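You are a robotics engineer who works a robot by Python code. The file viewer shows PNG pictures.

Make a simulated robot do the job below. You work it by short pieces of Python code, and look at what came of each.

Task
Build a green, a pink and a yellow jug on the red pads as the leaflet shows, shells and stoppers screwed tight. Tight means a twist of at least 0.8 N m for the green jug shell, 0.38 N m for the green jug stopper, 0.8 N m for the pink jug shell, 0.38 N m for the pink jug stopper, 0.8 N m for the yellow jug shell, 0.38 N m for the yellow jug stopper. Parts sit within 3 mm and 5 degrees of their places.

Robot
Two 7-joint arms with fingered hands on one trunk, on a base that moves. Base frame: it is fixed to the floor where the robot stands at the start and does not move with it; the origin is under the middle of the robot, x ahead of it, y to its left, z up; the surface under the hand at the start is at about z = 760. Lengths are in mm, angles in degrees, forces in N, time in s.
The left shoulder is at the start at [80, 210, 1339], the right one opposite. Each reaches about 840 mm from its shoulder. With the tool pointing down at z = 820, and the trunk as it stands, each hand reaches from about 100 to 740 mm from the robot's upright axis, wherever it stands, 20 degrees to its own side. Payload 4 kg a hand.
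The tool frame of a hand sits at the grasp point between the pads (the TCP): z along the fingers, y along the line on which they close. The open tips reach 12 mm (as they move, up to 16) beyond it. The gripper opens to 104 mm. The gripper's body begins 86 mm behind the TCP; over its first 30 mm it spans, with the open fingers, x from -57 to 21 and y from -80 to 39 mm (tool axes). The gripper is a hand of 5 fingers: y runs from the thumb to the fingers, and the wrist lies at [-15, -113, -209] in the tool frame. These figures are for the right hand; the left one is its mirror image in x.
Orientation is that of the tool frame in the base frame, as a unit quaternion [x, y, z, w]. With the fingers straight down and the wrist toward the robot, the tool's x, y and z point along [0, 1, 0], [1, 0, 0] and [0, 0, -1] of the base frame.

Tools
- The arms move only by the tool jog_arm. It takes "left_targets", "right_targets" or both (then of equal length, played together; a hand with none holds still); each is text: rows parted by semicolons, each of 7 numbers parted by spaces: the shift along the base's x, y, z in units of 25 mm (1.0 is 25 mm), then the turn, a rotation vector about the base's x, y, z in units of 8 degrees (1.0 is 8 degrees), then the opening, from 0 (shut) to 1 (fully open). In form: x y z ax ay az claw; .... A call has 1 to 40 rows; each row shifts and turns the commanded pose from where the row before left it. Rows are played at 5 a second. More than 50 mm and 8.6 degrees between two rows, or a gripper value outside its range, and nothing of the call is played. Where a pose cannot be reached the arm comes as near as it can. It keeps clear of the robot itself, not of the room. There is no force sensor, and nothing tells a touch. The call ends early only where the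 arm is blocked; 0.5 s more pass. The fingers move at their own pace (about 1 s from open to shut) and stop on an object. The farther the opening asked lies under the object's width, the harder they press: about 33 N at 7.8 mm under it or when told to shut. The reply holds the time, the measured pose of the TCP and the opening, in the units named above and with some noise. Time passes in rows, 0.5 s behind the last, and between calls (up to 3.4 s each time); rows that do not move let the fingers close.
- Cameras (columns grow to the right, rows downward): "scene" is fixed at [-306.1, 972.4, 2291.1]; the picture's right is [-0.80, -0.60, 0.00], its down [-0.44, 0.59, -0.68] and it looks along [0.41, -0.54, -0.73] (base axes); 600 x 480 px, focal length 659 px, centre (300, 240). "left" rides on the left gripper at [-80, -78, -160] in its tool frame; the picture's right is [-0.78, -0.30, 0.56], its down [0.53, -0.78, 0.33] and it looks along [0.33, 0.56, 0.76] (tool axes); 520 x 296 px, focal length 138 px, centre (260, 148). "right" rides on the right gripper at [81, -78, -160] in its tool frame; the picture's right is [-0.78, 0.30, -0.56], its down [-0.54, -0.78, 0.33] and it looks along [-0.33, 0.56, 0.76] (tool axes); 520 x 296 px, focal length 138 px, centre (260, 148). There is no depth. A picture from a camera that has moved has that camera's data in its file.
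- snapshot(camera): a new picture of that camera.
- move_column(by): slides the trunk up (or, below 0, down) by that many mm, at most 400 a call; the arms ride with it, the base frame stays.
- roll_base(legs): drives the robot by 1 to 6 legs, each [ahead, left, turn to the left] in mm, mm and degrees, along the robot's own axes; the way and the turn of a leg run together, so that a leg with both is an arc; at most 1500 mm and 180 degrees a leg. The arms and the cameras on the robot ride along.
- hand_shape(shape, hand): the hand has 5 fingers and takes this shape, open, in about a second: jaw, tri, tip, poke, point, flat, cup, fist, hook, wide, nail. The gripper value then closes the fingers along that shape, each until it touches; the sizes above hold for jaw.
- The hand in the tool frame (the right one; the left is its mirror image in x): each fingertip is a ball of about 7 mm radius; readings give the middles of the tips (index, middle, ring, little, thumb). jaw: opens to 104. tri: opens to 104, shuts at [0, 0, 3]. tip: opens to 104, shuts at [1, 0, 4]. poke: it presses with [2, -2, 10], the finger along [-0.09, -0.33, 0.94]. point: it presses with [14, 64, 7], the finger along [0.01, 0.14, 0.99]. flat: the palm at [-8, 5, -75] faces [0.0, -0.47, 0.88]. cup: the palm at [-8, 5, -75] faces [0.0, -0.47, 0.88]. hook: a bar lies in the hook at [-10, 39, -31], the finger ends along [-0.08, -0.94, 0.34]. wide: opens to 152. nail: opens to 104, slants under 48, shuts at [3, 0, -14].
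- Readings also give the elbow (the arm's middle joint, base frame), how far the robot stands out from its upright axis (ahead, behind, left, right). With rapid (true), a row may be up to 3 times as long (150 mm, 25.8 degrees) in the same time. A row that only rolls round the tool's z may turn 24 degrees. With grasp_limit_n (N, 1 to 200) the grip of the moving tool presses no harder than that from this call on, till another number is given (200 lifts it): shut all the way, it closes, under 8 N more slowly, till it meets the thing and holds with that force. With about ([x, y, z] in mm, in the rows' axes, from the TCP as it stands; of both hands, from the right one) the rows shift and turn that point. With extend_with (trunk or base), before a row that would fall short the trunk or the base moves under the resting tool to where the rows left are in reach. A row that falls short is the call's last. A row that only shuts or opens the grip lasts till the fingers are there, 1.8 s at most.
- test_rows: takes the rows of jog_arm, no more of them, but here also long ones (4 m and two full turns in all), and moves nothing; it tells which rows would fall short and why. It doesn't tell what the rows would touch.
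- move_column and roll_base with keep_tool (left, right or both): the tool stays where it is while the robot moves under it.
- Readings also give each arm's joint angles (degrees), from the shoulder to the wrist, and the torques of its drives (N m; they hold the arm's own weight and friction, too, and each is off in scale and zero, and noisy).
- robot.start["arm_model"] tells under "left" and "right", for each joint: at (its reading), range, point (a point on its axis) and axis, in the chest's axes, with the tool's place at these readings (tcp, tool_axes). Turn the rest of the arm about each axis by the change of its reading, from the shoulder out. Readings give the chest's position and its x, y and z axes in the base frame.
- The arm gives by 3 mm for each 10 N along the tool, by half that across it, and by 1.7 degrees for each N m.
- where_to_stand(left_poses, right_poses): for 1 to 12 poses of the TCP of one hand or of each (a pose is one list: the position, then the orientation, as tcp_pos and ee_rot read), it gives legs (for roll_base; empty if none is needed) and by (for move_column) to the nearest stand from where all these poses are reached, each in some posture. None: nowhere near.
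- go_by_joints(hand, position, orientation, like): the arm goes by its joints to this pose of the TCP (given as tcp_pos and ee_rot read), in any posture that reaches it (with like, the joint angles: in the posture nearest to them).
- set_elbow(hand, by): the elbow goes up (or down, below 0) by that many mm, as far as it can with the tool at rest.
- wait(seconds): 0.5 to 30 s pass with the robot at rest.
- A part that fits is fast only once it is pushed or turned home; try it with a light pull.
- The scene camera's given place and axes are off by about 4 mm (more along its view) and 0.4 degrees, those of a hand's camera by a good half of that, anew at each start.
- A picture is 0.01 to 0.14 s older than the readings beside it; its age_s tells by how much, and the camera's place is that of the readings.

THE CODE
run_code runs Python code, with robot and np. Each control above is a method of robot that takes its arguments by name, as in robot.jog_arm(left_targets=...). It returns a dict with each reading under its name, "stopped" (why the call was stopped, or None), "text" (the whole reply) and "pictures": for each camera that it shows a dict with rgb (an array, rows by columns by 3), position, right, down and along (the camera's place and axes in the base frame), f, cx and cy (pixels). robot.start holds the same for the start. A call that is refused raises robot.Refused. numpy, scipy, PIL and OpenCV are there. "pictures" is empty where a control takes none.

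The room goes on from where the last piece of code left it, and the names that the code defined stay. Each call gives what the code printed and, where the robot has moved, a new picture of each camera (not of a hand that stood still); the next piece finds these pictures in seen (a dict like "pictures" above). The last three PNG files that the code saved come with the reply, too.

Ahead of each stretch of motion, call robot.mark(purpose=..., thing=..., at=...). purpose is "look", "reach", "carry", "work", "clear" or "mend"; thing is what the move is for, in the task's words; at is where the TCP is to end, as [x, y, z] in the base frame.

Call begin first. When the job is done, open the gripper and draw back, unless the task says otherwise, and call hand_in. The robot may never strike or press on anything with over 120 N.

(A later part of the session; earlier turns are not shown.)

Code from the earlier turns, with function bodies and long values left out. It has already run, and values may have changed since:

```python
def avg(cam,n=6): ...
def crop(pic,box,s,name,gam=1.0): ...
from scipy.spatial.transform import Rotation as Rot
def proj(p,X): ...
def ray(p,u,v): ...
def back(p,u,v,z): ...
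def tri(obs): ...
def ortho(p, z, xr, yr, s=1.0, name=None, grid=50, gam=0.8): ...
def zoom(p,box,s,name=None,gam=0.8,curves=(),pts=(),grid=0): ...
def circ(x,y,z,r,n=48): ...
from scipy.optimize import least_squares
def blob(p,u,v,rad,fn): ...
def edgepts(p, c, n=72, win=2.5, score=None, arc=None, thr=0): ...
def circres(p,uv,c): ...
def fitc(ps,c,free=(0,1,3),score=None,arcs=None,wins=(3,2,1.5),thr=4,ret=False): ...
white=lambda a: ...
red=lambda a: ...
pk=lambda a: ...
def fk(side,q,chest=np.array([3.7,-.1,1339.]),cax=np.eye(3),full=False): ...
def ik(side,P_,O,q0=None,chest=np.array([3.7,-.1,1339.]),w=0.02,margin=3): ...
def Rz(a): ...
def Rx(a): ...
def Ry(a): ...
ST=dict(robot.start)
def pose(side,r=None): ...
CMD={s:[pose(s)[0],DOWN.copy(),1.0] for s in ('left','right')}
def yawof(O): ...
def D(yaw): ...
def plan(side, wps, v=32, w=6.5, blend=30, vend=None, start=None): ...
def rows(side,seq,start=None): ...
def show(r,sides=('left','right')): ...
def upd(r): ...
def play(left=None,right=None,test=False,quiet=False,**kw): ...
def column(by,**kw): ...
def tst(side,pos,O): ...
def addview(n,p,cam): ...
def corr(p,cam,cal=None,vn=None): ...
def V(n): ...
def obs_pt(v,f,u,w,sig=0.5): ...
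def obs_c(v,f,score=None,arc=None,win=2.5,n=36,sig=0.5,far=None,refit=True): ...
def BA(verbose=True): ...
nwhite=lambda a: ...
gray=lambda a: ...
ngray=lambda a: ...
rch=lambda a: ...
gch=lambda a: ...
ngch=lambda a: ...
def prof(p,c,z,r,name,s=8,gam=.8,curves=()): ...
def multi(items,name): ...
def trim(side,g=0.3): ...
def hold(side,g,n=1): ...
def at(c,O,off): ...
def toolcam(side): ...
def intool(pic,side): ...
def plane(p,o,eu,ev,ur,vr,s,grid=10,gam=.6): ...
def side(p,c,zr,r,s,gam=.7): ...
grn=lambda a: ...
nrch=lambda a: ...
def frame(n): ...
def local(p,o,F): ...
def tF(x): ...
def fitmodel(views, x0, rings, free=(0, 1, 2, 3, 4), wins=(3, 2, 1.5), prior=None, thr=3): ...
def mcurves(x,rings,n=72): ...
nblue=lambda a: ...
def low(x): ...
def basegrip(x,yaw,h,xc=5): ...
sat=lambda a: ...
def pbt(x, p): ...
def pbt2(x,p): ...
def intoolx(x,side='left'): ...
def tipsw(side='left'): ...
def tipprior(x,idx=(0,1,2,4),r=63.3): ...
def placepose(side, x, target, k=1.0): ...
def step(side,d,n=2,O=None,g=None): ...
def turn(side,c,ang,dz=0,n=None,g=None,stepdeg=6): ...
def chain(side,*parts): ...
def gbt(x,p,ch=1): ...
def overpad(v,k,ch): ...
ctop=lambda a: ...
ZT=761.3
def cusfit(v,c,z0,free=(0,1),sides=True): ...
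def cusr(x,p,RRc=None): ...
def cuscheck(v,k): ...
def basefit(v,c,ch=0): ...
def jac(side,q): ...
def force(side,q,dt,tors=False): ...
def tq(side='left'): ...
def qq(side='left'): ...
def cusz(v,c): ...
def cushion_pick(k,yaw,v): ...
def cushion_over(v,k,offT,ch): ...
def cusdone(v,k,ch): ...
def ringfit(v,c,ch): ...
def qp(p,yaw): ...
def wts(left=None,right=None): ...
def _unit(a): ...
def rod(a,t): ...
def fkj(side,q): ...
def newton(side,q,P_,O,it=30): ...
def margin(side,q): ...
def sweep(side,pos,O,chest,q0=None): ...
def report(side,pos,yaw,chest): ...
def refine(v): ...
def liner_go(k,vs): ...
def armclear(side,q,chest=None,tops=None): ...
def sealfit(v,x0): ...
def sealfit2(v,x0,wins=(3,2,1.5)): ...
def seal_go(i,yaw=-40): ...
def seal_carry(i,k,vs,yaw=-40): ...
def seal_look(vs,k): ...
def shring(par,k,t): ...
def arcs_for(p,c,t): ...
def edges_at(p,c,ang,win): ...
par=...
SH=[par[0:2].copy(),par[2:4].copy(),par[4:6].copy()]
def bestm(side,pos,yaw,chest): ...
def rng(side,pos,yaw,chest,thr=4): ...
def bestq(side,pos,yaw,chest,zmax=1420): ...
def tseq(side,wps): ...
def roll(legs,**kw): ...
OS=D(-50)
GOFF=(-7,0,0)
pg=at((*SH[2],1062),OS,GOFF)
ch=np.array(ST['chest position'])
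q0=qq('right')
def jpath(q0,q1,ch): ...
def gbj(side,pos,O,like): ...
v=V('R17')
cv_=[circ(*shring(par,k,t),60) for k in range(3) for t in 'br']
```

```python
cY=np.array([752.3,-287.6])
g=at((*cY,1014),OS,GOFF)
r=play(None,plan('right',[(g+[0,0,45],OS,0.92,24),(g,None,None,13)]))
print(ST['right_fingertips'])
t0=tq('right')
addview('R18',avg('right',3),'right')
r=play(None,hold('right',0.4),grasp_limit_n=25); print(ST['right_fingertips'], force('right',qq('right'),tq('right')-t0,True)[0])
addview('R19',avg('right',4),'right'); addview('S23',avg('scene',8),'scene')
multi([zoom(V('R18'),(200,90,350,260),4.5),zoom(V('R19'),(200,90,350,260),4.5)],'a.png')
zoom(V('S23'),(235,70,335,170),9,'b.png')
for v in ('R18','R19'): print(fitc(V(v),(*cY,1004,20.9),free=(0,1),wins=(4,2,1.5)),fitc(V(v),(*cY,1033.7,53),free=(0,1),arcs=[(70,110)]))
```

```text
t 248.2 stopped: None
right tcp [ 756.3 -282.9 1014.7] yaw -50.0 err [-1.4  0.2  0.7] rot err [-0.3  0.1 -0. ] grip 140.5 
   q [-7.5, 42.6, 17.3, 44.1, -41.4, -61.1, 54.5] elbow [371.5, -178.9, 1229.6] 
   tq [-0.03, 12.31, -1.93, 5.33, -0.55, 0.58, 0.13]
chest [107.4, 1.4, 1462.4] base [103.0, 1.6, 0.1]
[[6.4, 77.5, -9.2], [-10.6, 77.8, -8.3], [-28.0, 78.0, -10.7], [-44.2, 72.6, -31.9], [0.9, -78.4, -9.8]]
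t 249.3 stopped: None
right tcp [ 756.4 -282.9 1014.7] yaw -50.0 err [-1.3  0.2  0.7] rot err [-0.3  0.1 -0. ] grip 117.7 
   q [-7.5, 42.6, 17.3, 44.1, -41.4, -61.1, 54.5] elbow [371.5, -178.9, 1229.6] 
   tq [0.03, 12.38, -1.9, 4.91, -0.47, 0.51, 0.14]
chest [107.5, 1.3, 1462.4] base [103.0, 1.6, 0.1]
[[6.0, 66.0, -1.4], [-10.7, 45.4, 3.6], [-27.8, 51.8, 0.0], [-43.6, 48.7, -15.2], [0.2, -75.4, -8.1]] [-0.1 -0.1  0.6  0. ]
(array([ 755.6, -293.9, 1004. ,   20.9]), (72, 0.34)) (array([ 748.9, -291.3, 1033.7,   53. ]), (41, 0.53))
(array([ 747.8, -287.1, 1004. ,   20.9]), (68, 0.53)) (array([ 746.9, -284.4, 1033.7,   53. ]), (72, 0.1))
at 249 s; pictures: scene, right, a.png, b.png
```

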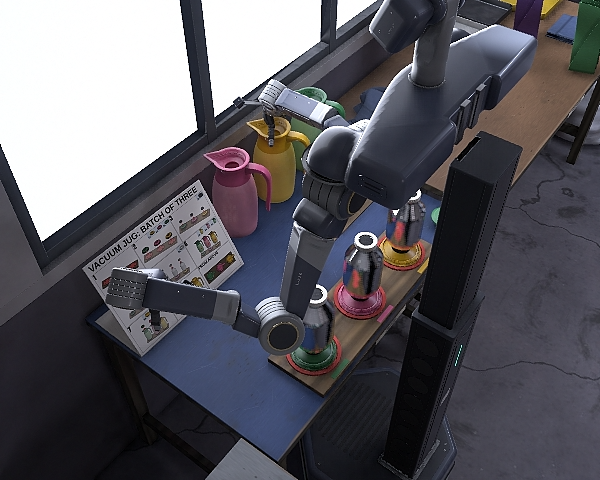

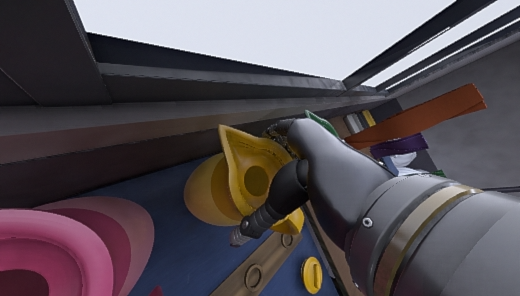

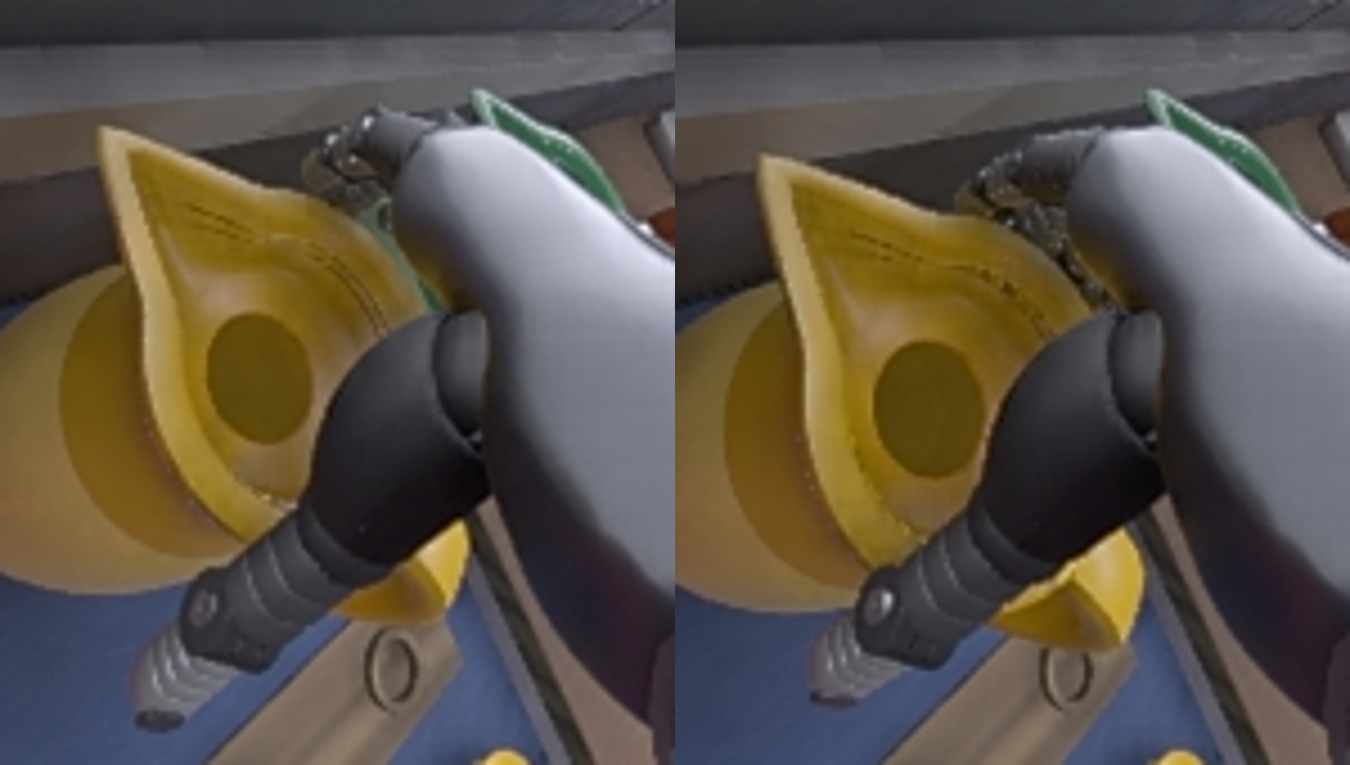

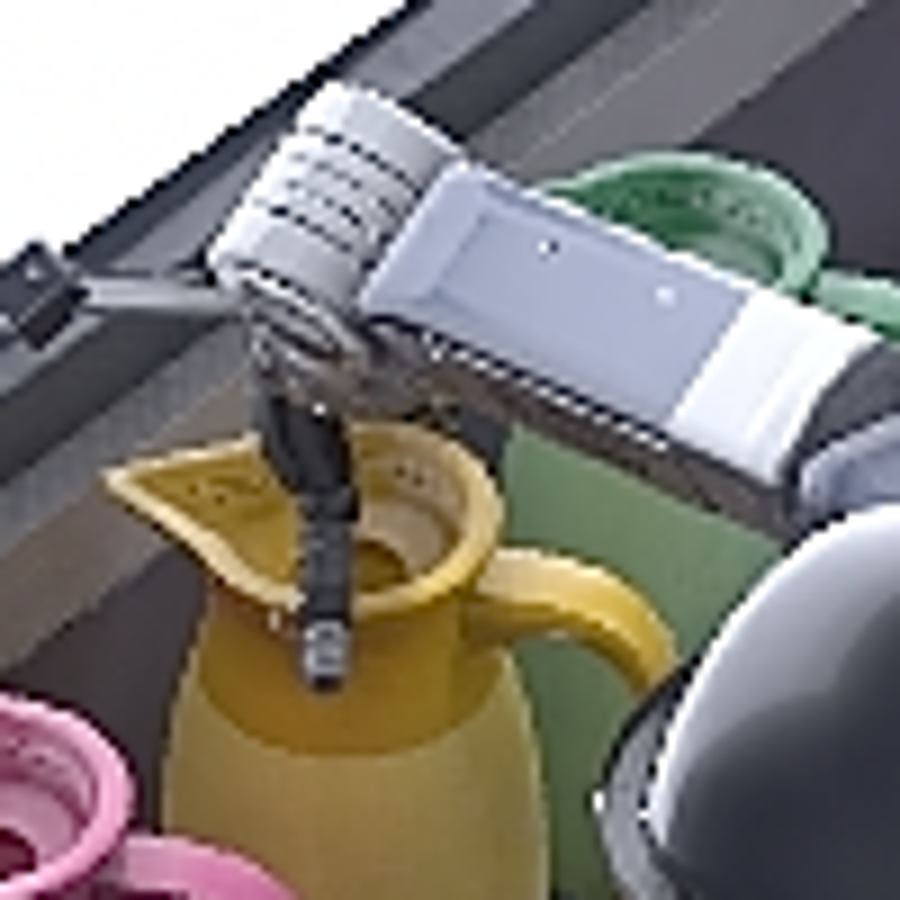

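```python
def shfit(views,x0,use,free=(0,1,2,3,4),wins=(4,2.5,1.5),prior=None,spout=25.):
    # x = hole centre (x,y,z,rx,ry); use: per view list of (z,r,arc) in the part's frame, z from the hole
    x=np.array(x0,float); free=list(free)
    for w in wins:
        E=[]
        for p,us in zip(views,use):
            q=local(p,x[:3],tF(x))
            for z,r_,arc in us:
                e=edgepts(q,(0,0,z,r_),n=max(8,int((arc[1]-arc[0])/5)),win=w,arc=arc,thr=4)
                if len(e): E.append((p,e,(0,0,z,r_),p['f']/np.linalg.norm(q['position']-[0,0,z])))
        def fun(y):
            xx=x.copy();xx[free]=y
            res=[circres(local(p,xx[:3],tF(xx)),e,c)*k/0.4 for p,e,c,k in E]
            res=[np.sign(r)*np.sqrt(2*np.log1p(r*r/2)) for r in res]
            if prior is not None: res.append(np.atleast_1d(prior(xx)))
            return np.concatenate(res)
        r=least_squares(fun,x[free]); x[free]=r.x
    return x,(len(r.fun),round(float(np.sqrt(np.mean(r.fun**2))),2))
HB=ZT+1-1004; HC=967.9-1004; HR=1033.7-1004
SR=[(0,20.9),(HR,53),(HC,51.6),(HB,65.2)]
uR=[(0,20.9,(0,360)),(HR,53,(72,112)),(HC,51.6,(45,115)),(HB,65.2,(50,115))]
uS=[(HR,53,(150,190)),(HR,53,(215,260)),(HC,51.6,(75,180)),(HB,65.2,(130,160))]
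for v in ('R17',): print(v,shfit([V(v)],(*cY,1004,0,0),[[(0,20.9,(0,360)),(HR,53,(72,190)),(HR,53,(220,335)),(HC,51.6,(75,130))]]))
print('R18',shfit([V('R18')],(755,-293,1004,0,0),[uR]))
x,info=shfit([V('R19')],(748,-287,1004,0,0),[uR]); print('R19',x,info)
x2,info=shfit([V('R19'),V('S23')],x,[uR,uS]); print('R19+S',x2,info)
tp=(tipsw('right')-x2[:3])@tF(x2)
print(np.round(np.c_[np.hypot(tp[:,0],tp[:,1]),np.degrees(np.arctan2(tp[:,1],tp[:,0])),tp[:,2]-HR],1))
multi([zoom(V('R19'),(170,100,330,260),5,curves=mcurves(x2,SR)),zoom(V('S23'),(235,100,315,210),7,curves=mcurves(x2,SR))],'a.png')
zoom(V('R19'),(225,105,305,185),12,'b.png',gam=.45)
```

```text
R17 (array([ 752.9, -288.1, 1004.3,    0.5,    0.6]), (129, 0.59))
R18 (array([ 756. , -291. , 1007.8,   -0.5,    0.2]), (107, 0.78))
R19 [ 748.4 -283.8 1009.4   -1.8   -1.2] (105, 0.96)
R19+S [ 747.9 -285.8 1005.5   -1.7   -1.6] (137, 0.85)
[[ 71.  -38.3 -21.8]
 [ 48.8 -52.7 -25.9]
 [ 58.6 -69.3 -22.4]
 [ 63.4 -83.6  -7. ]
 [ 72.  123.1  -9.7]]
at 249 s; pictures: a.png, b.png
```

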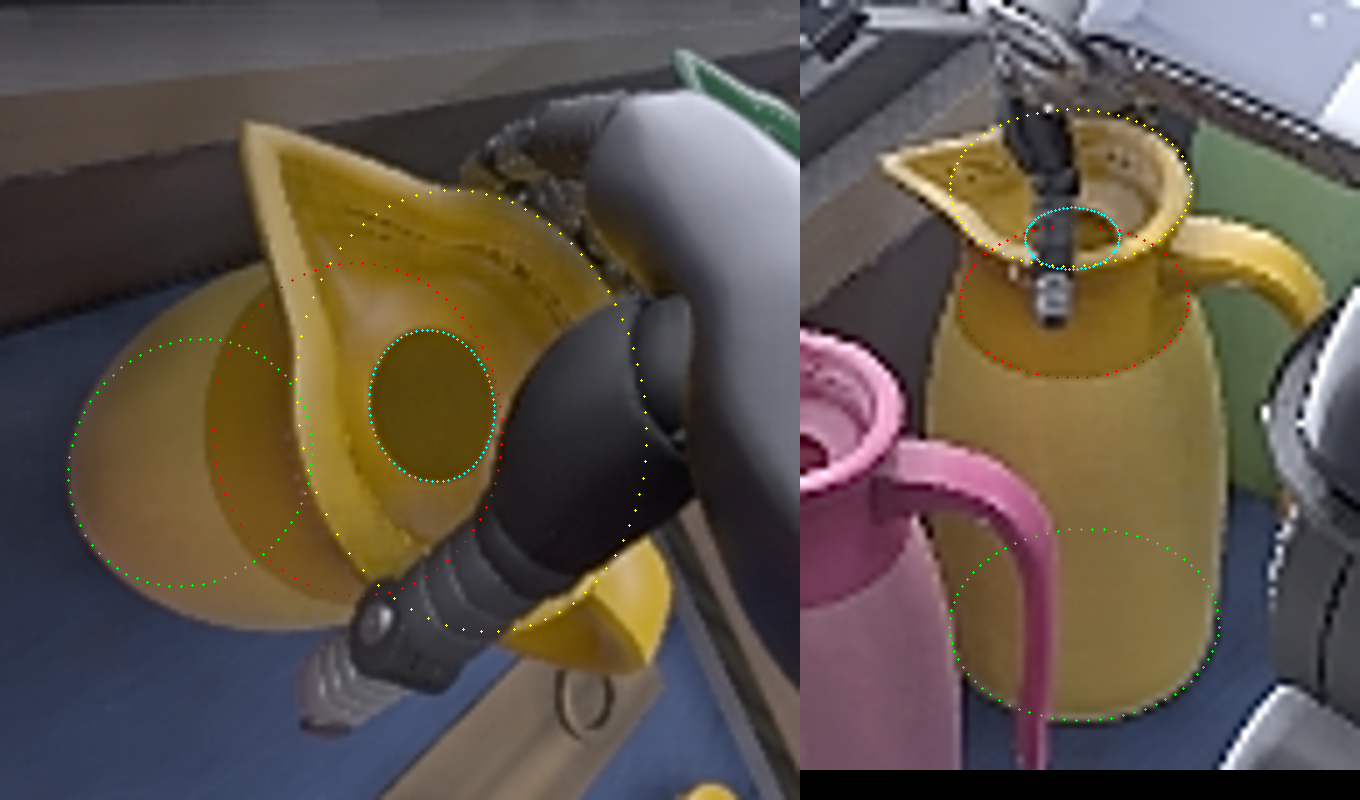

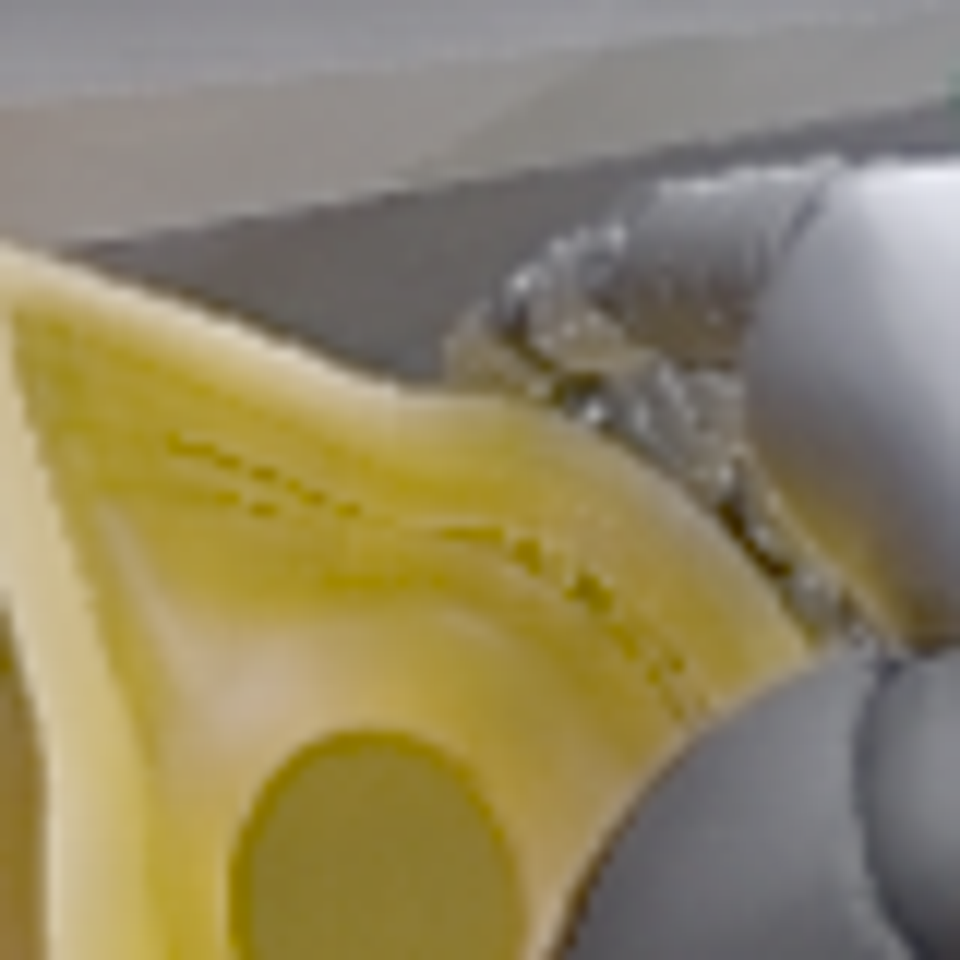

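```python
P_,O_=pose('right')
v=V('R19'); vl=local(v,P_,O_)
def planefig(vl,x,name=None):
    return plane(vl,(x,0,0),(0,1,0),(0,0,-1),(-110,110),(-30,130),5,gam=.5)
vl17=local(V('R17'),np.array([737.2,-283,1132.7]),D(-45.2))
vl15=local(V('R15'),np.array([438.3,-588.7,1101.5]),D(35.1))
ims=[planefig(vl,0),planefig(vl15,0)]
ims[0].save('a.png'); ims[1].save('b.png')
zoom(V('S20'),(380,50,450,120),12,'c.png',gam=.6)
```

```text
at 249 s; pictures: a.png, b.png, c.png
```

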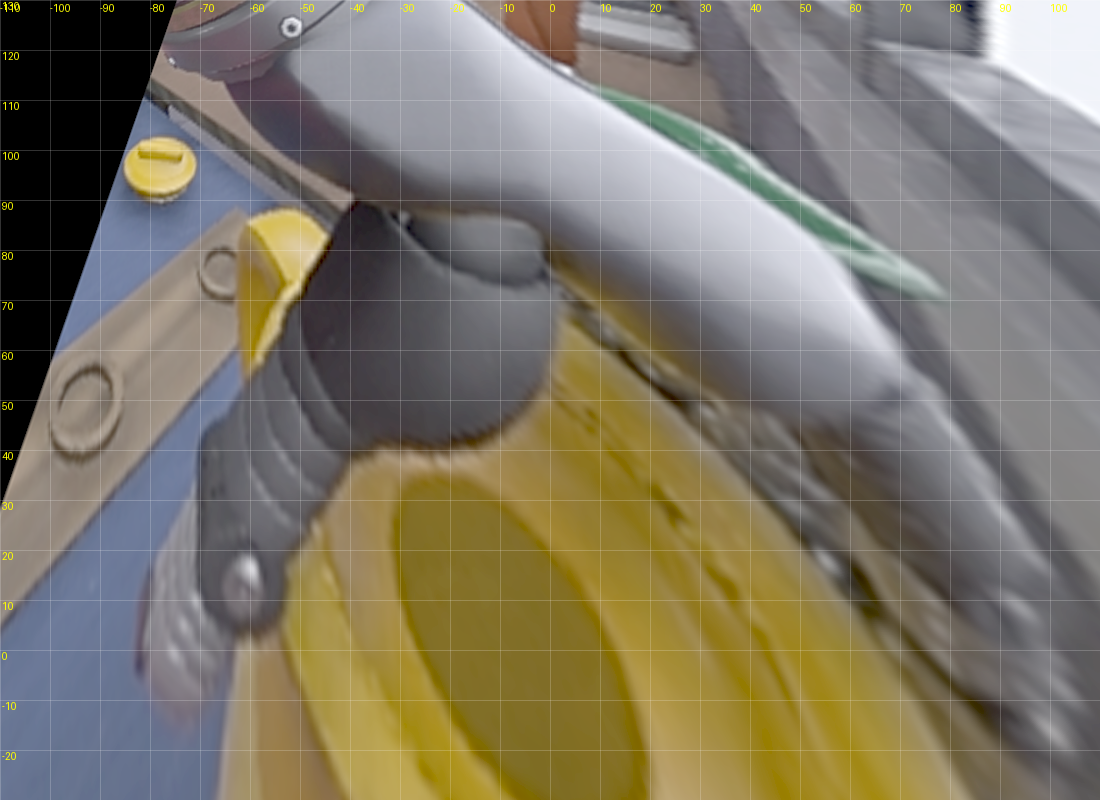

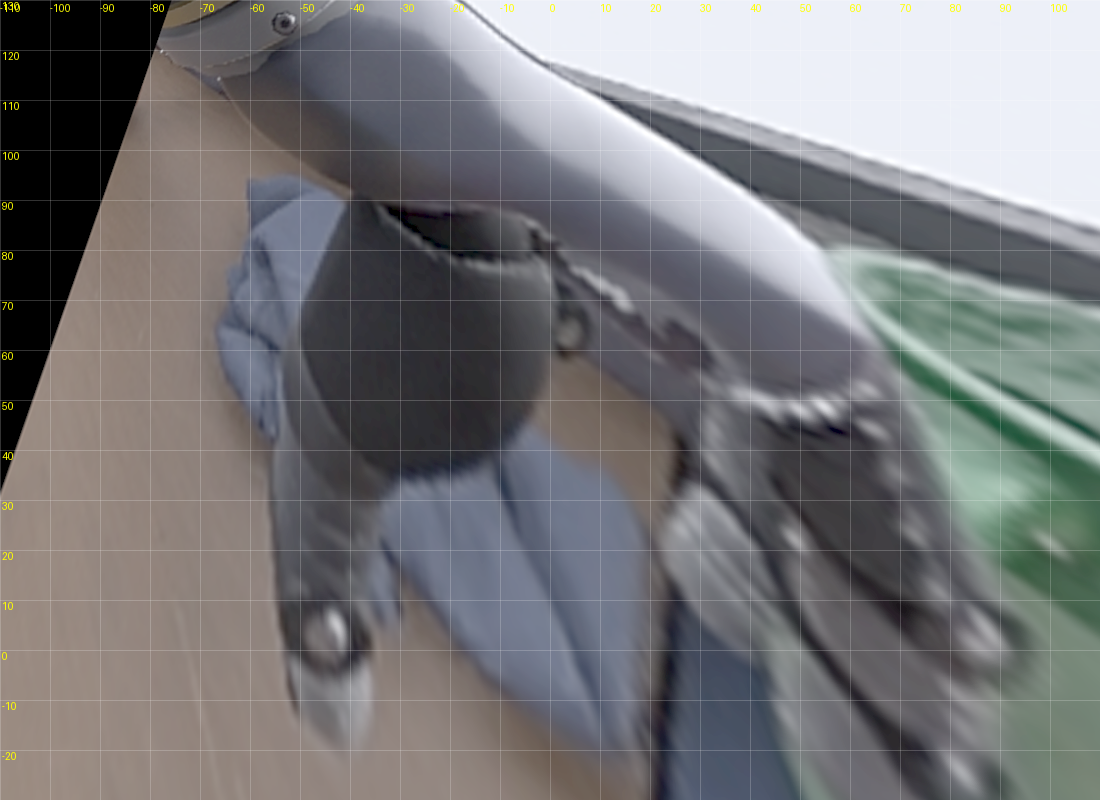

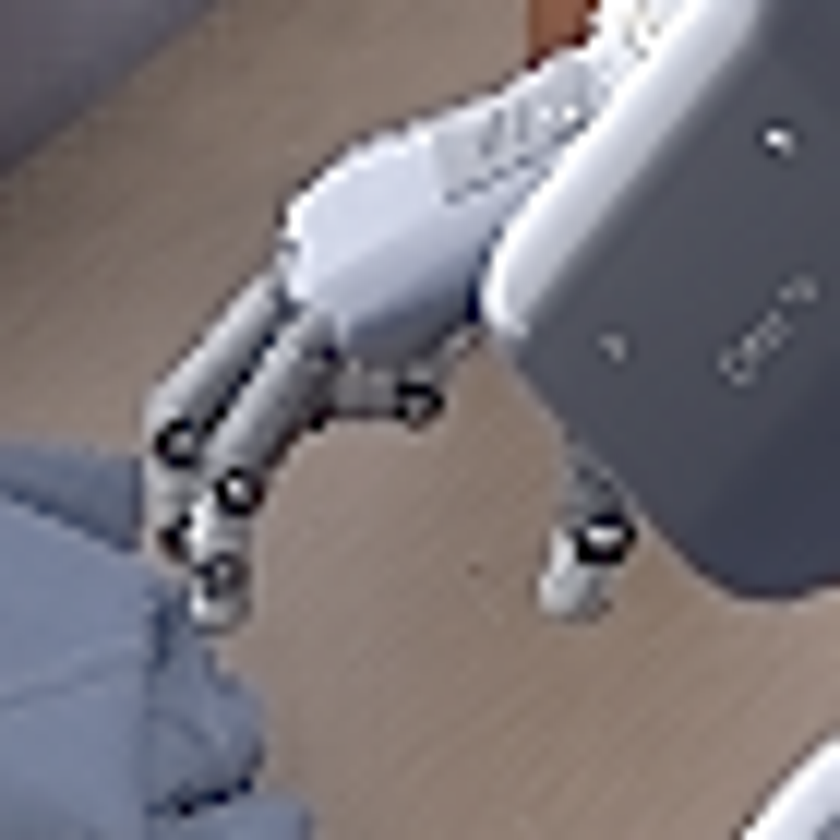

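```python
robot.mark(purpose="mend",thing="grip on the yellow jug shell",at=[755,-285,1028])
GOFF=(-4,-1,0)
g=at((*cY,1028.3),OS,GOFF)+[1.0,0,-0.5]
r=play(None,chain('right',lambda:hold('right',0.93,1),lambda:step('right',g-CMD['right'][0],3),lambda:hold('right',0.85,1)))
print(ST['right_fingertips'])
addview('R20',avg('right',4),'right'); addview('S24',avg('scene',8),'scene')
x,info=shfit([V('R20')],(752,-288,1004,0,0),[uR]); print('R20',x,info)
print(shfit([V('R20')],(752,-288,1004,0,0),[uR],free=(0,1)), shfit([V('S24')],(752,-288,1004,0,0),[uS],free=(0,1)), shfit([V('S20')],(752,-288,1004,0,0),[uS],free=(0,1)))
print('pink',fitc(V('R20'),(*SH[1],1033.7,53),free=(0,1),arcs=[(230,330)]))
multi([zoom(V('R20'),(170,100,330,260),5,curves=mcurves(x,SR)),zoom(V('S24'),(235,100,315,210),7,curves=mcurves(x,SR))],'a.png')
```

```text
t 252.6 stopped: None
right tcp [ 757.7 -286.7 1026.9] yaw -50.0 err [ 0.7 -0.9 -0.9] rot err [-0.3  0.1 -0. ] grip 128.5 
   q [-7.6, 42.6, 17.5, 46.7, -40.6, -63.0, 52.5] elbow [371.5, -178.9, 1229.6] 
   tq [0.33, 12.56, -1.8, 4.99, -0.59, 0.64, 0.15]
chest [107.4, 1.4, 1462.4] base [103.0, 1.6, 0.1]
[[6.4, 72.1, -5.1], [-10.3, 72.1, -4.3], [-28.0, 73.0, -8.1], [-43.4, 68.9, -28.3], [0.2, -71.9, -4.4]]
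R20 [ 757.2 -287.5 1006.3   -0.3    0.3] (107, 0.74)
(array([ 757. , -288.9, 1004. ,    0. ,    0. ]), (94, 0.58)) (array([ 755.3, -288.8, 1004. ,    0. ,    0. ]), (46, 0.64)) (array([ 752. , -287.5, 1004. ,    0. ,    0. ]), (46, 0.54))
pink (array([ 753.7,  -91.8, 1033.7,   53. ]), (60, 0.05))
at 253 s; pictures: scene, right, a.png
```

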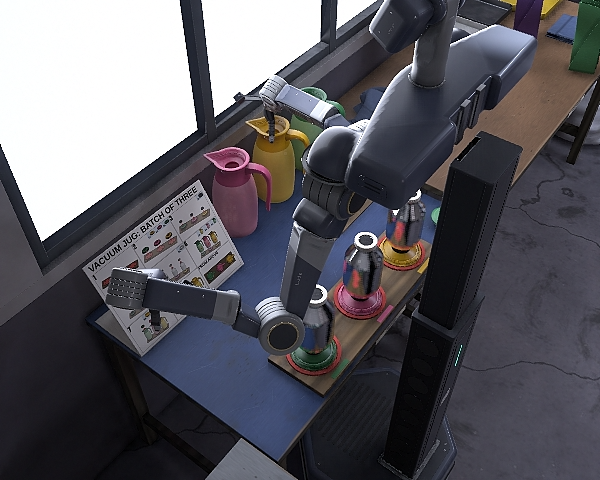

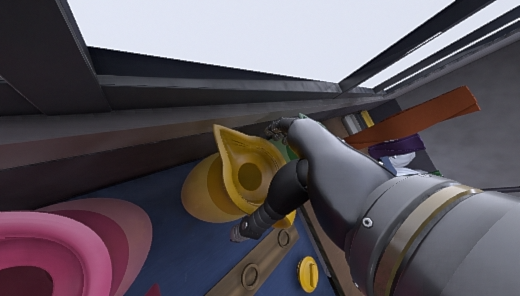

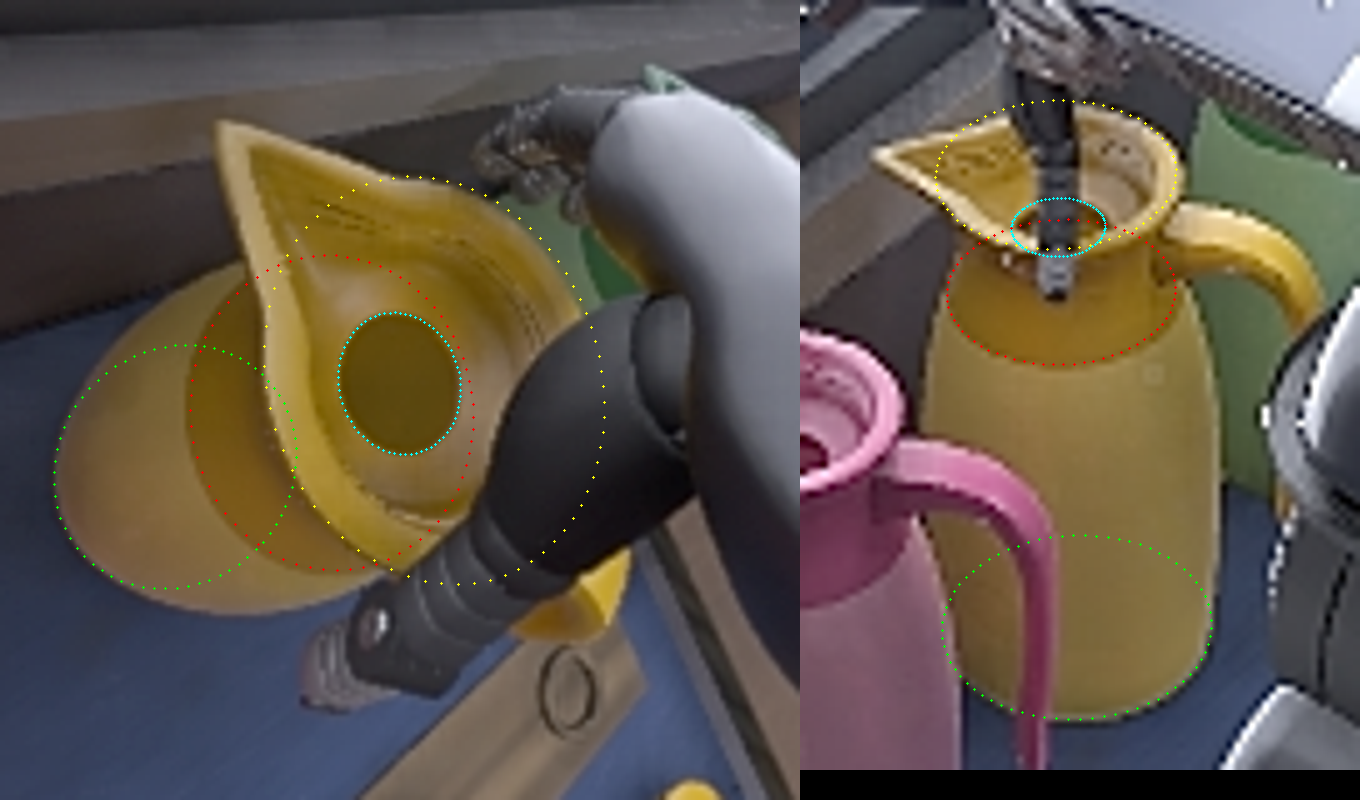

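```python
t0=tq('right')
r=play(None,chain('right',lambda:step('right',(2.6,-0.4,0.5),1,g=0.79),lambda:hold('right',0.6,1)),grasp_limit_n=28)
print(ST['right_fingertips'], force('right',qq('right'),tq('right')-t0,True)[0])
addview('R21',avg('right',4),'right'); addview('S25',avg('scene',8),'scene')
x,info=shfit([V('R21')],(757,-289,1005,0,0),[uR]); print('R21',x,info)
def tiprel(x):
    tp=(tipsw('right')-x[:3])@tF(x)
    return np.round(np.c_[np.hypot(tp[:,0],tp[:,1]),np.degrees(np.arctan2(tp[:,1],tp[:,0])),tp[:,2]-HR],1)
print(tiprel(x))
multi([zoom(V('R21'),(170,100,330,260),5,curves=mcurves(x,SR)),zoom(V('S25'),(235,100,315,210),7)],'a.png')
```

```text
t 254.0 stopped: None
right tcp [ 760.4 -287.4 1028.9] yaw -50.0 err [ 0.8 -1.2  0.6] rot err [-0.1  0.1 -0. ] grip 97.8 
   q [-7.2, 43.5, 17.6, 45.7, -40.4, -63.0, 52.2] elbow [372.4, -181.3, 1231.2] 
   tq [0.45, 12.11, -1.86, 3.96, -0.5, 0.53, 0.12]
chest [107.1, 1.4, 1462.4] base [103.0, 1.6, 0.1]
[[5.4, 54.2, 2.5], [-10.9, 53.5, 3.5], [-28.2, 49.7, 0.0], [-42.9, 49.1, -15.2], [0.1, -59.1, 1.0]] [-0.4  0.1  2.1 -0. ]
R21 [ 756.3 -288.3 1008.1   -0.4    0.3] (107, 0.76)
[[ 56.9 -41.  -11.4]
 [ 56.  -57.6 -12.4]
 [ 57.3 -75.6  -9. ]
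 [ 64.6 -87.7   6.1]
 [ 57.2 126.4  -9.8]]
at 254 s; pictures: scene, right, a.png
```

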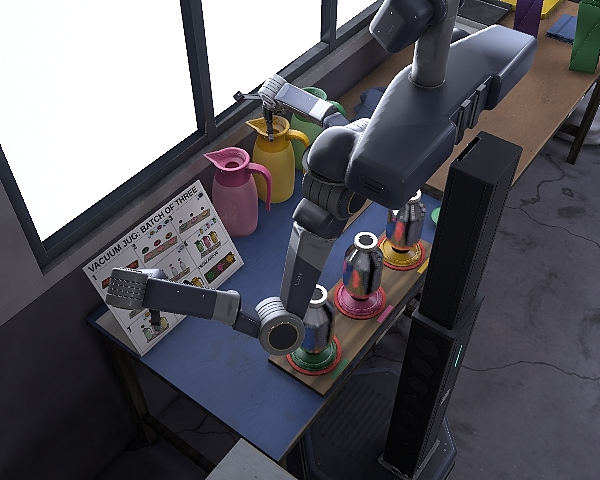

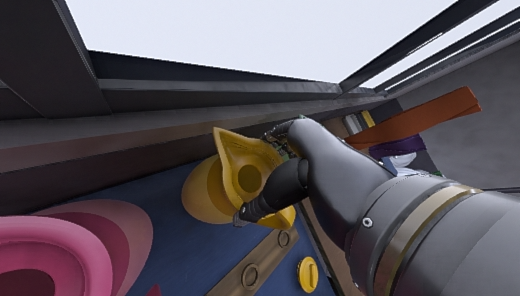

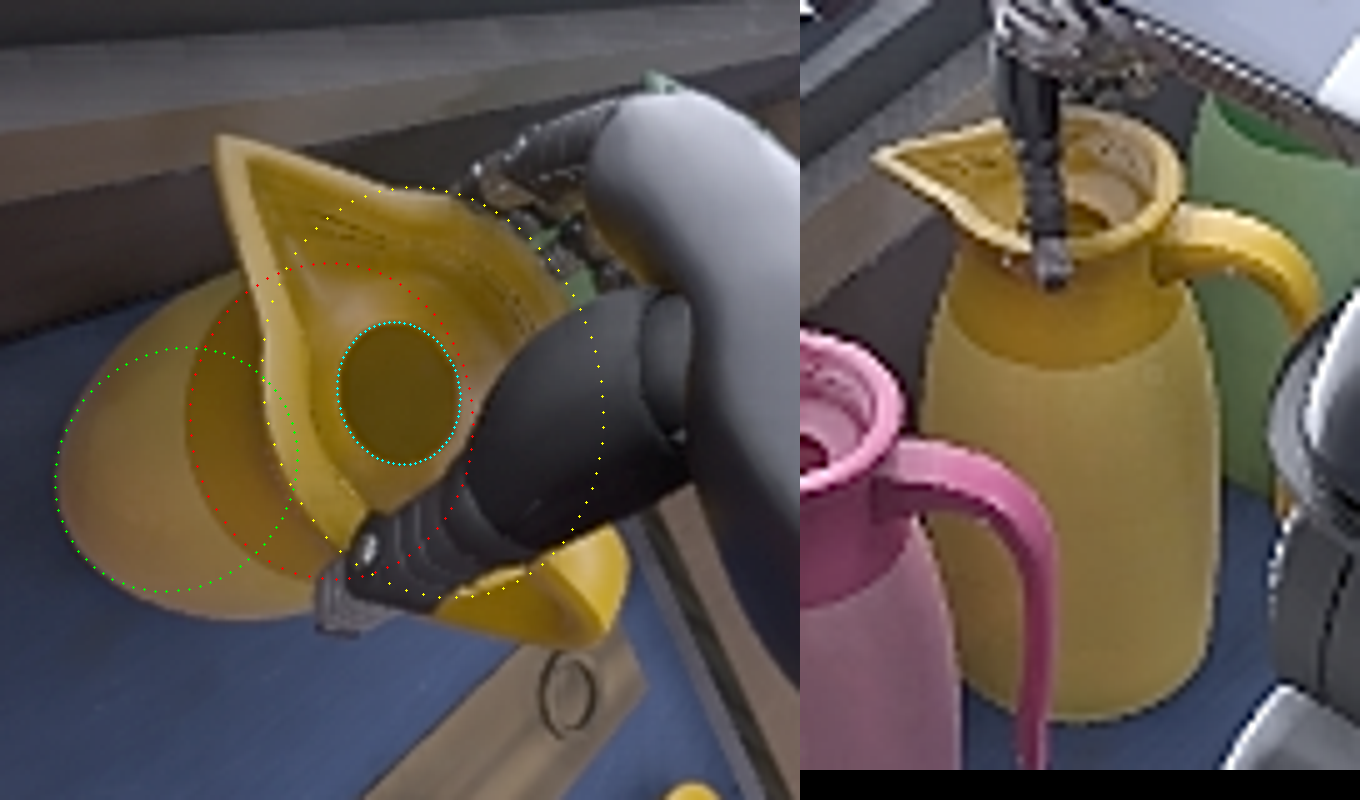

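```python
xr21=x.copy(); P21,O21=pose('right')
def intool(x):
    P_,O_=pose('right'); return np.round(O_.T@(x[:3]-P_),1), np.round(np.degrees((O_.T@tF(x)[:,2])[:2]),2)
print(intool(x))
robot.mark(purpose="carry",thing="yellow jug shell",at=[263,-289,1300])
t0=tq('right')
r=play(None,plan('right',[(CMD['right'][0]+[-5,0,45],None,None,11)]))
print(ST['right_fingertips'], force('right',qq('right'),tq('right')-t0,True)[0])
addview('R22',avg('right',4),'right'); addview('S26',avg('scene',8),'scene')
x,info=shfit([V('R22')],xr21+[-5,0,45,0,0],[uR]); print('R22',x,info,intool(x))
print(tiprel(x))
multi([zoom(V('R22'),(170,100,330,260),5,curves=mcurves(x,SR)),zoom(V('S26'),(235,85,315,200),7)],'a.png')
```

```text
(array([-3.6, -2. , 20.8]), array([ 0.3, -0. ]))
t 255.9 stopped: None
right tcp [ 754.6 -287.2 1073.2] yaw -50.0 err [-0.  -1.  -0.1] rot err [-0.3  0.  -0. ] grip 93.5 
   q [-8.6, 43.4, 17.7, 54.4, -38.9, -69.9, 47.6] elbow [371.9, -174.8, 1231.4] 
   tq [0.34, 14.07, -2.37, 5.4, -0.74, 0.88, 0.16]
chest [107.8, 1.3, 1462.4] base [103.0, 1.6, 0.1]
[[5.4, 54.2, 2.5], [-10.9, 53.5, 3.5], [-28.2, 49.7, 0.0], [-42.4, 48.3, -14.8], [0.1, -59.6, 0.7]] [-0.1 -0.1 -3.7 -0. ]
R22 [ 751.4 -287.1 1051.7   -0.5   -1.6] (104, 0.83) (array([-2.4, -2.2, 21.5]), array([-1.1, -1.2]))
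[[ 57.4 -41.9 -12.1]
 [ 56.7 -58.3 -12.7]
 [ 58.2 -75.9  -8.8]
 [ 64.7 -87.5   6.2]
 [ 57.  127.1  -7.7]]
at 256 s; pictures: scene, right, a.png
```

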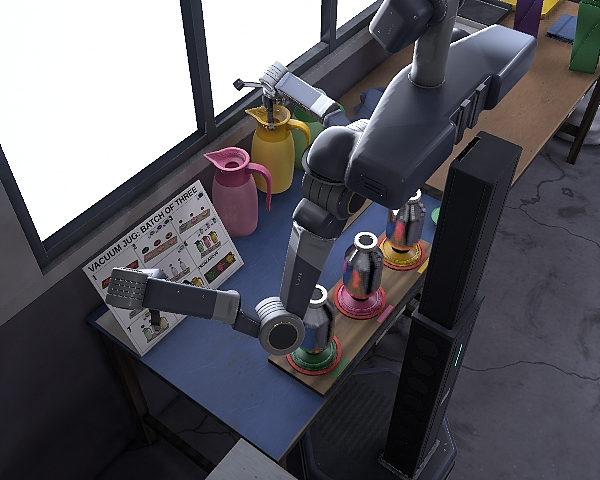

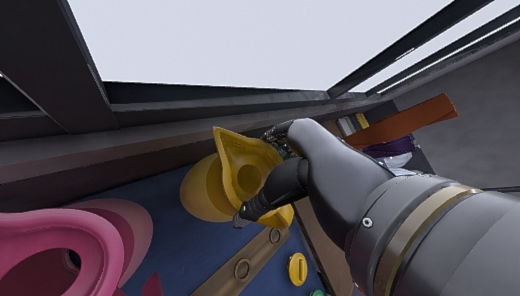

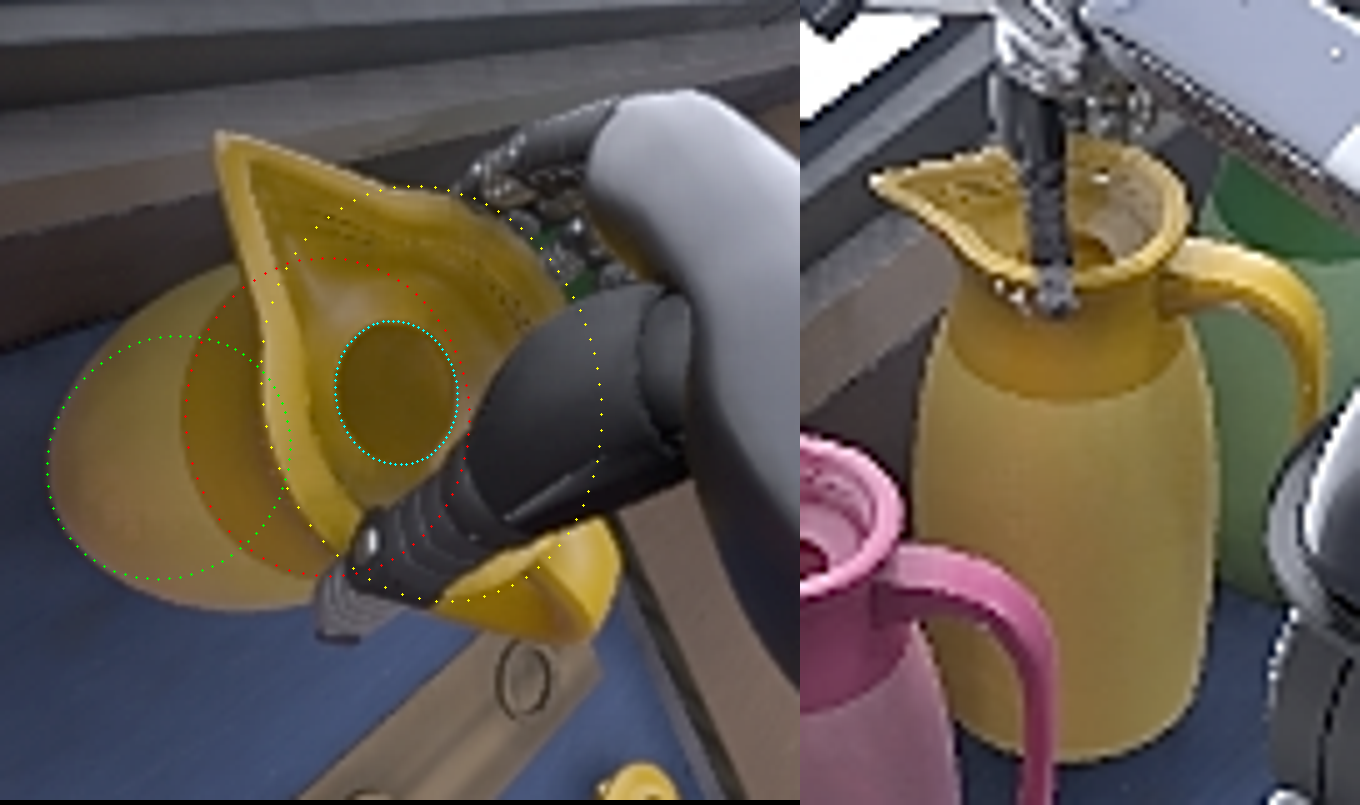

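```python
r=upd(robot.wait(seconds=1.0)); print(r['t'],ST['right_grip_width'],ST['right_fingertips'])
addview('R23',avg('right',4),'right')
x,info=shfit([V('R23')],x,[uR]); print('R23',x,info,intool(x))
d=V('R23')['rgb'].astype(float)-V('R22')['rgb']; print(np.abs(d[120:230,175:300]).mean(), np.abs(d[200:280,60:160]).mean())
c=CMD['right'][0]
bxx=np.array([103,1.6,0])
hi=bxx+(480,-289,1305)
Rp=plan('right',[(c+[-30,0,60],None,None,20),(c+[-110,0,190],D(-10),None,28),(hi,D(55),None,26)],w=6)
r=play(None,Rp,test=True)
print(tseq('right',[(c+[-30,0,60],-50),(c+[-110,0,190],-10),(hi,55),(bxx+(373,-289,1305),75),(bxx+(373,-289,1055),75),(bxx+(373,-289,1055),0),(bxx+(373,-289,1055),-60),(bxx+(373,-289,1055),-105)]))
```

```text
256.9 97.0 [[6.0, 52.3, 3.4], [-10.9, 53.5, 3.5], [-27.9, 48.9, -0.2], [-42.4, 48.3, -14.8], [0.4, -58.9, 2.2]]
R23 [ 751.7 -286.7 1052.1    0.    -2.4] (107, 0.72) (array([-1.9, -2.5, 21.1]), array([-2. , -1.3]))
5.686884848484849 4.256625
23 rows; every row is in reach
right fingertips at the last pose, as now bent (base frame): [[609.0, -240.0, 1302.0], [623.0, -250.0, 1301.0], [634.0, -263.0, 1305.0], [646.0, -272.0, 1320.0], [550.0, -336.0, 1303.0]]
every row is in reach
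right fingertips at the last pose, as now bent (base frame): [[468.0, -340.0, 1052.0], [452.0, -336.0, 1051.0], [436.0, -327.0, 1055.0], [422.0, -323.0, 1070.0], [491.0, -230.0, 1053.0]]
at 257 s; pictures: scene, right
```

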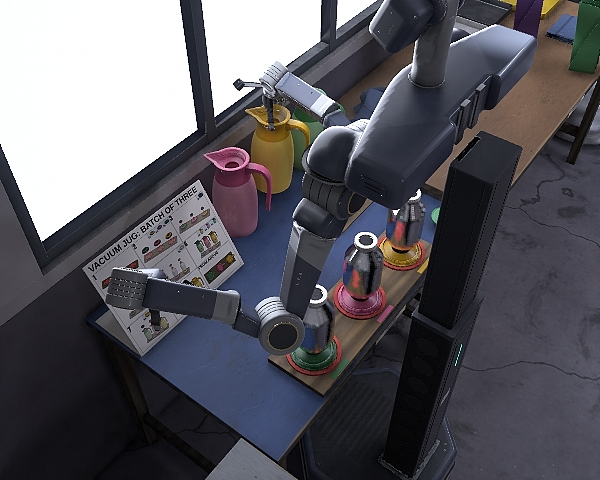

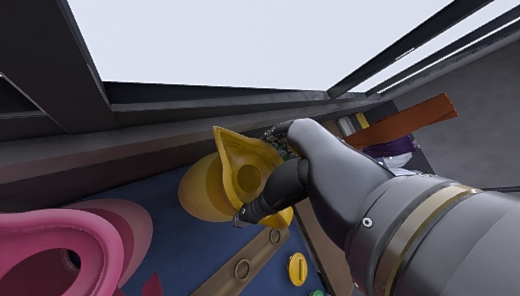

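```python
s=robot.snapshot(camera='right'); print(s.get('t'), s['text'][:200])
addview('R24',avg('right',4),'right')
x,info=shfit([V('R24')],x,[uR]); print('R24',x,info,intool(x))
print(robot.snapshot(camera='right').get('t'))
def botpx(v):
    p=V(v); q=local(p,x[:3],tF(x)); return fitc(q,(0,0,HB,65.2),free=(0,1),arcs=[(40,130)],wins=(3,2,1.5))
for v in ('R22','R23','R24'): print(v,botpx(v))
multi([zoom(V(v),(170,115,310,240),3.5) for v in ('R21','R22','R24')],'a.png')
```

```text
None taken
R24 [ 751.7 -286.7 1052.2    0.    -2.4] (107, 0.73) (array([-1.9, -2.5, 21. ]), array([-2. , -1.3]))
None
R22 (array([  -3.5,   -3. , -241.7,   65.2]), (72, 0.4))
R23 (array([  -0.4,   -0.2, -241.7,   65.2]), (72, 0.23))
R24 (array([  -0.4,   -0.2, -241.7,   65.2]), (72, 0.23))
at 257 s; pictures: a.png
```

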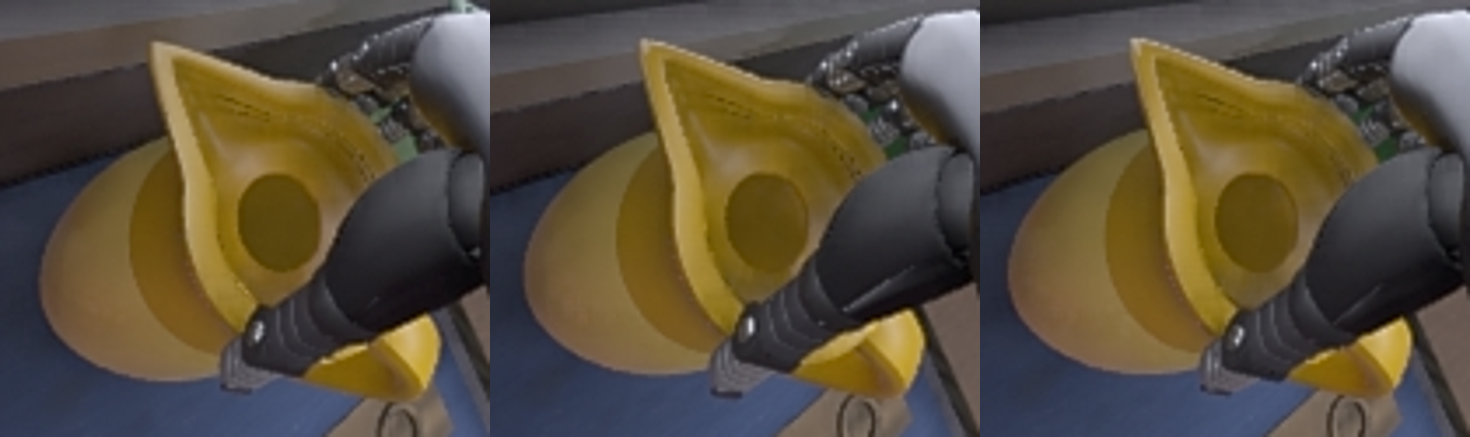

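```python
def shell_in_hand(v,x0=None,arcs=None):
    # fit the held shell in a right-hand view; arcs follow the hand's yaw
    P_,O_=pose('right'); a=yawof(O_)+50
    us=[(z,r_,(a0+a,a1+a)) for z,r_,(a0,a1) in (arcs or uR)]
    xt,tl=XT
    n=O_@np.array([np.radians(tl[0]),np.radians(tl[1]),-1.])
    x0=np.r_[P_+O_@xt,-np.degrees(n[1]),np.degrees(n[0])] if x0 is None else x0
    x,info=shfit([V(v)],x0,[us]); XT[:]=intool(x)
    print(v,x,info,XT,'bottom',np.round(x[:3]+tF(x)@[0,0,HB],1)); return x
XT=list(intool(x))
c=CMD['right'][0]
Rp=chain('right',lambda:hold('right',0.55,1),lambda:plan('right',[(c+[-30,0,60],None,None,20),(c+[-110,0,190],D(-10),None,26),(hi,D(55),None,24)],w=6))
r=play(None,Rp,grasp_limit_n=33)
print(ST['right_fingertips'])
addview('R25',avg('right',4),'right'); addview('S27',avg('scene',8),'scene')
x=shell_in_hand('R25'); print(tiprel(x))
multi([zoom(V('R25'),(170,100,330,260),5,curves=mcurves(x,SR)),zoom(V('S27'),(260,20,400,180),5)],'a.png')
```

```text
t 262.8 stopped: None
right tcp [ 583.  -287.1 1304.1] yaw 55.1 err [ 0.   0.3 -0.9] rot err [ 0.2 -0.1  0.1] grip 96.2 
   q [44.2, 54.6, -23.1, 91.4, 65.8, -115.0, -38.8] elbow [348.4, -378.5, 1272.5] 
   tq [0.24, 11.06, 2.02, 2.51, 0.65, 0.86, 0.19]
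chest [107.3, -0.0, 1463.8] base [103.0, 1.6, 0.1]
[[6.1, 52.0, 2.9], [-10.9, 53.0, 3.9], [-27.9, 49.0, 0.9], [-42.4, 48.3, -14.8], [0.4, -58.9, 2.2]]
R25 [ 583.9 -289.2 1282.8    3.1    1.1] (105, 0.73) [array([-2. , -1.3, 21.3]), array([-2.6, -1.8])] bottom [ 579.5 -276.  1041.5]
[[  54.6   64.5  -13.3]
 [  55.4   46.7  -13.6]
 [  56.7   29.    -9.7]
 [  63.8   17.7    6.7]
 [  57.1 -128.2   -9. ]]
at 263 s; pictures: scene, right, a.png
```

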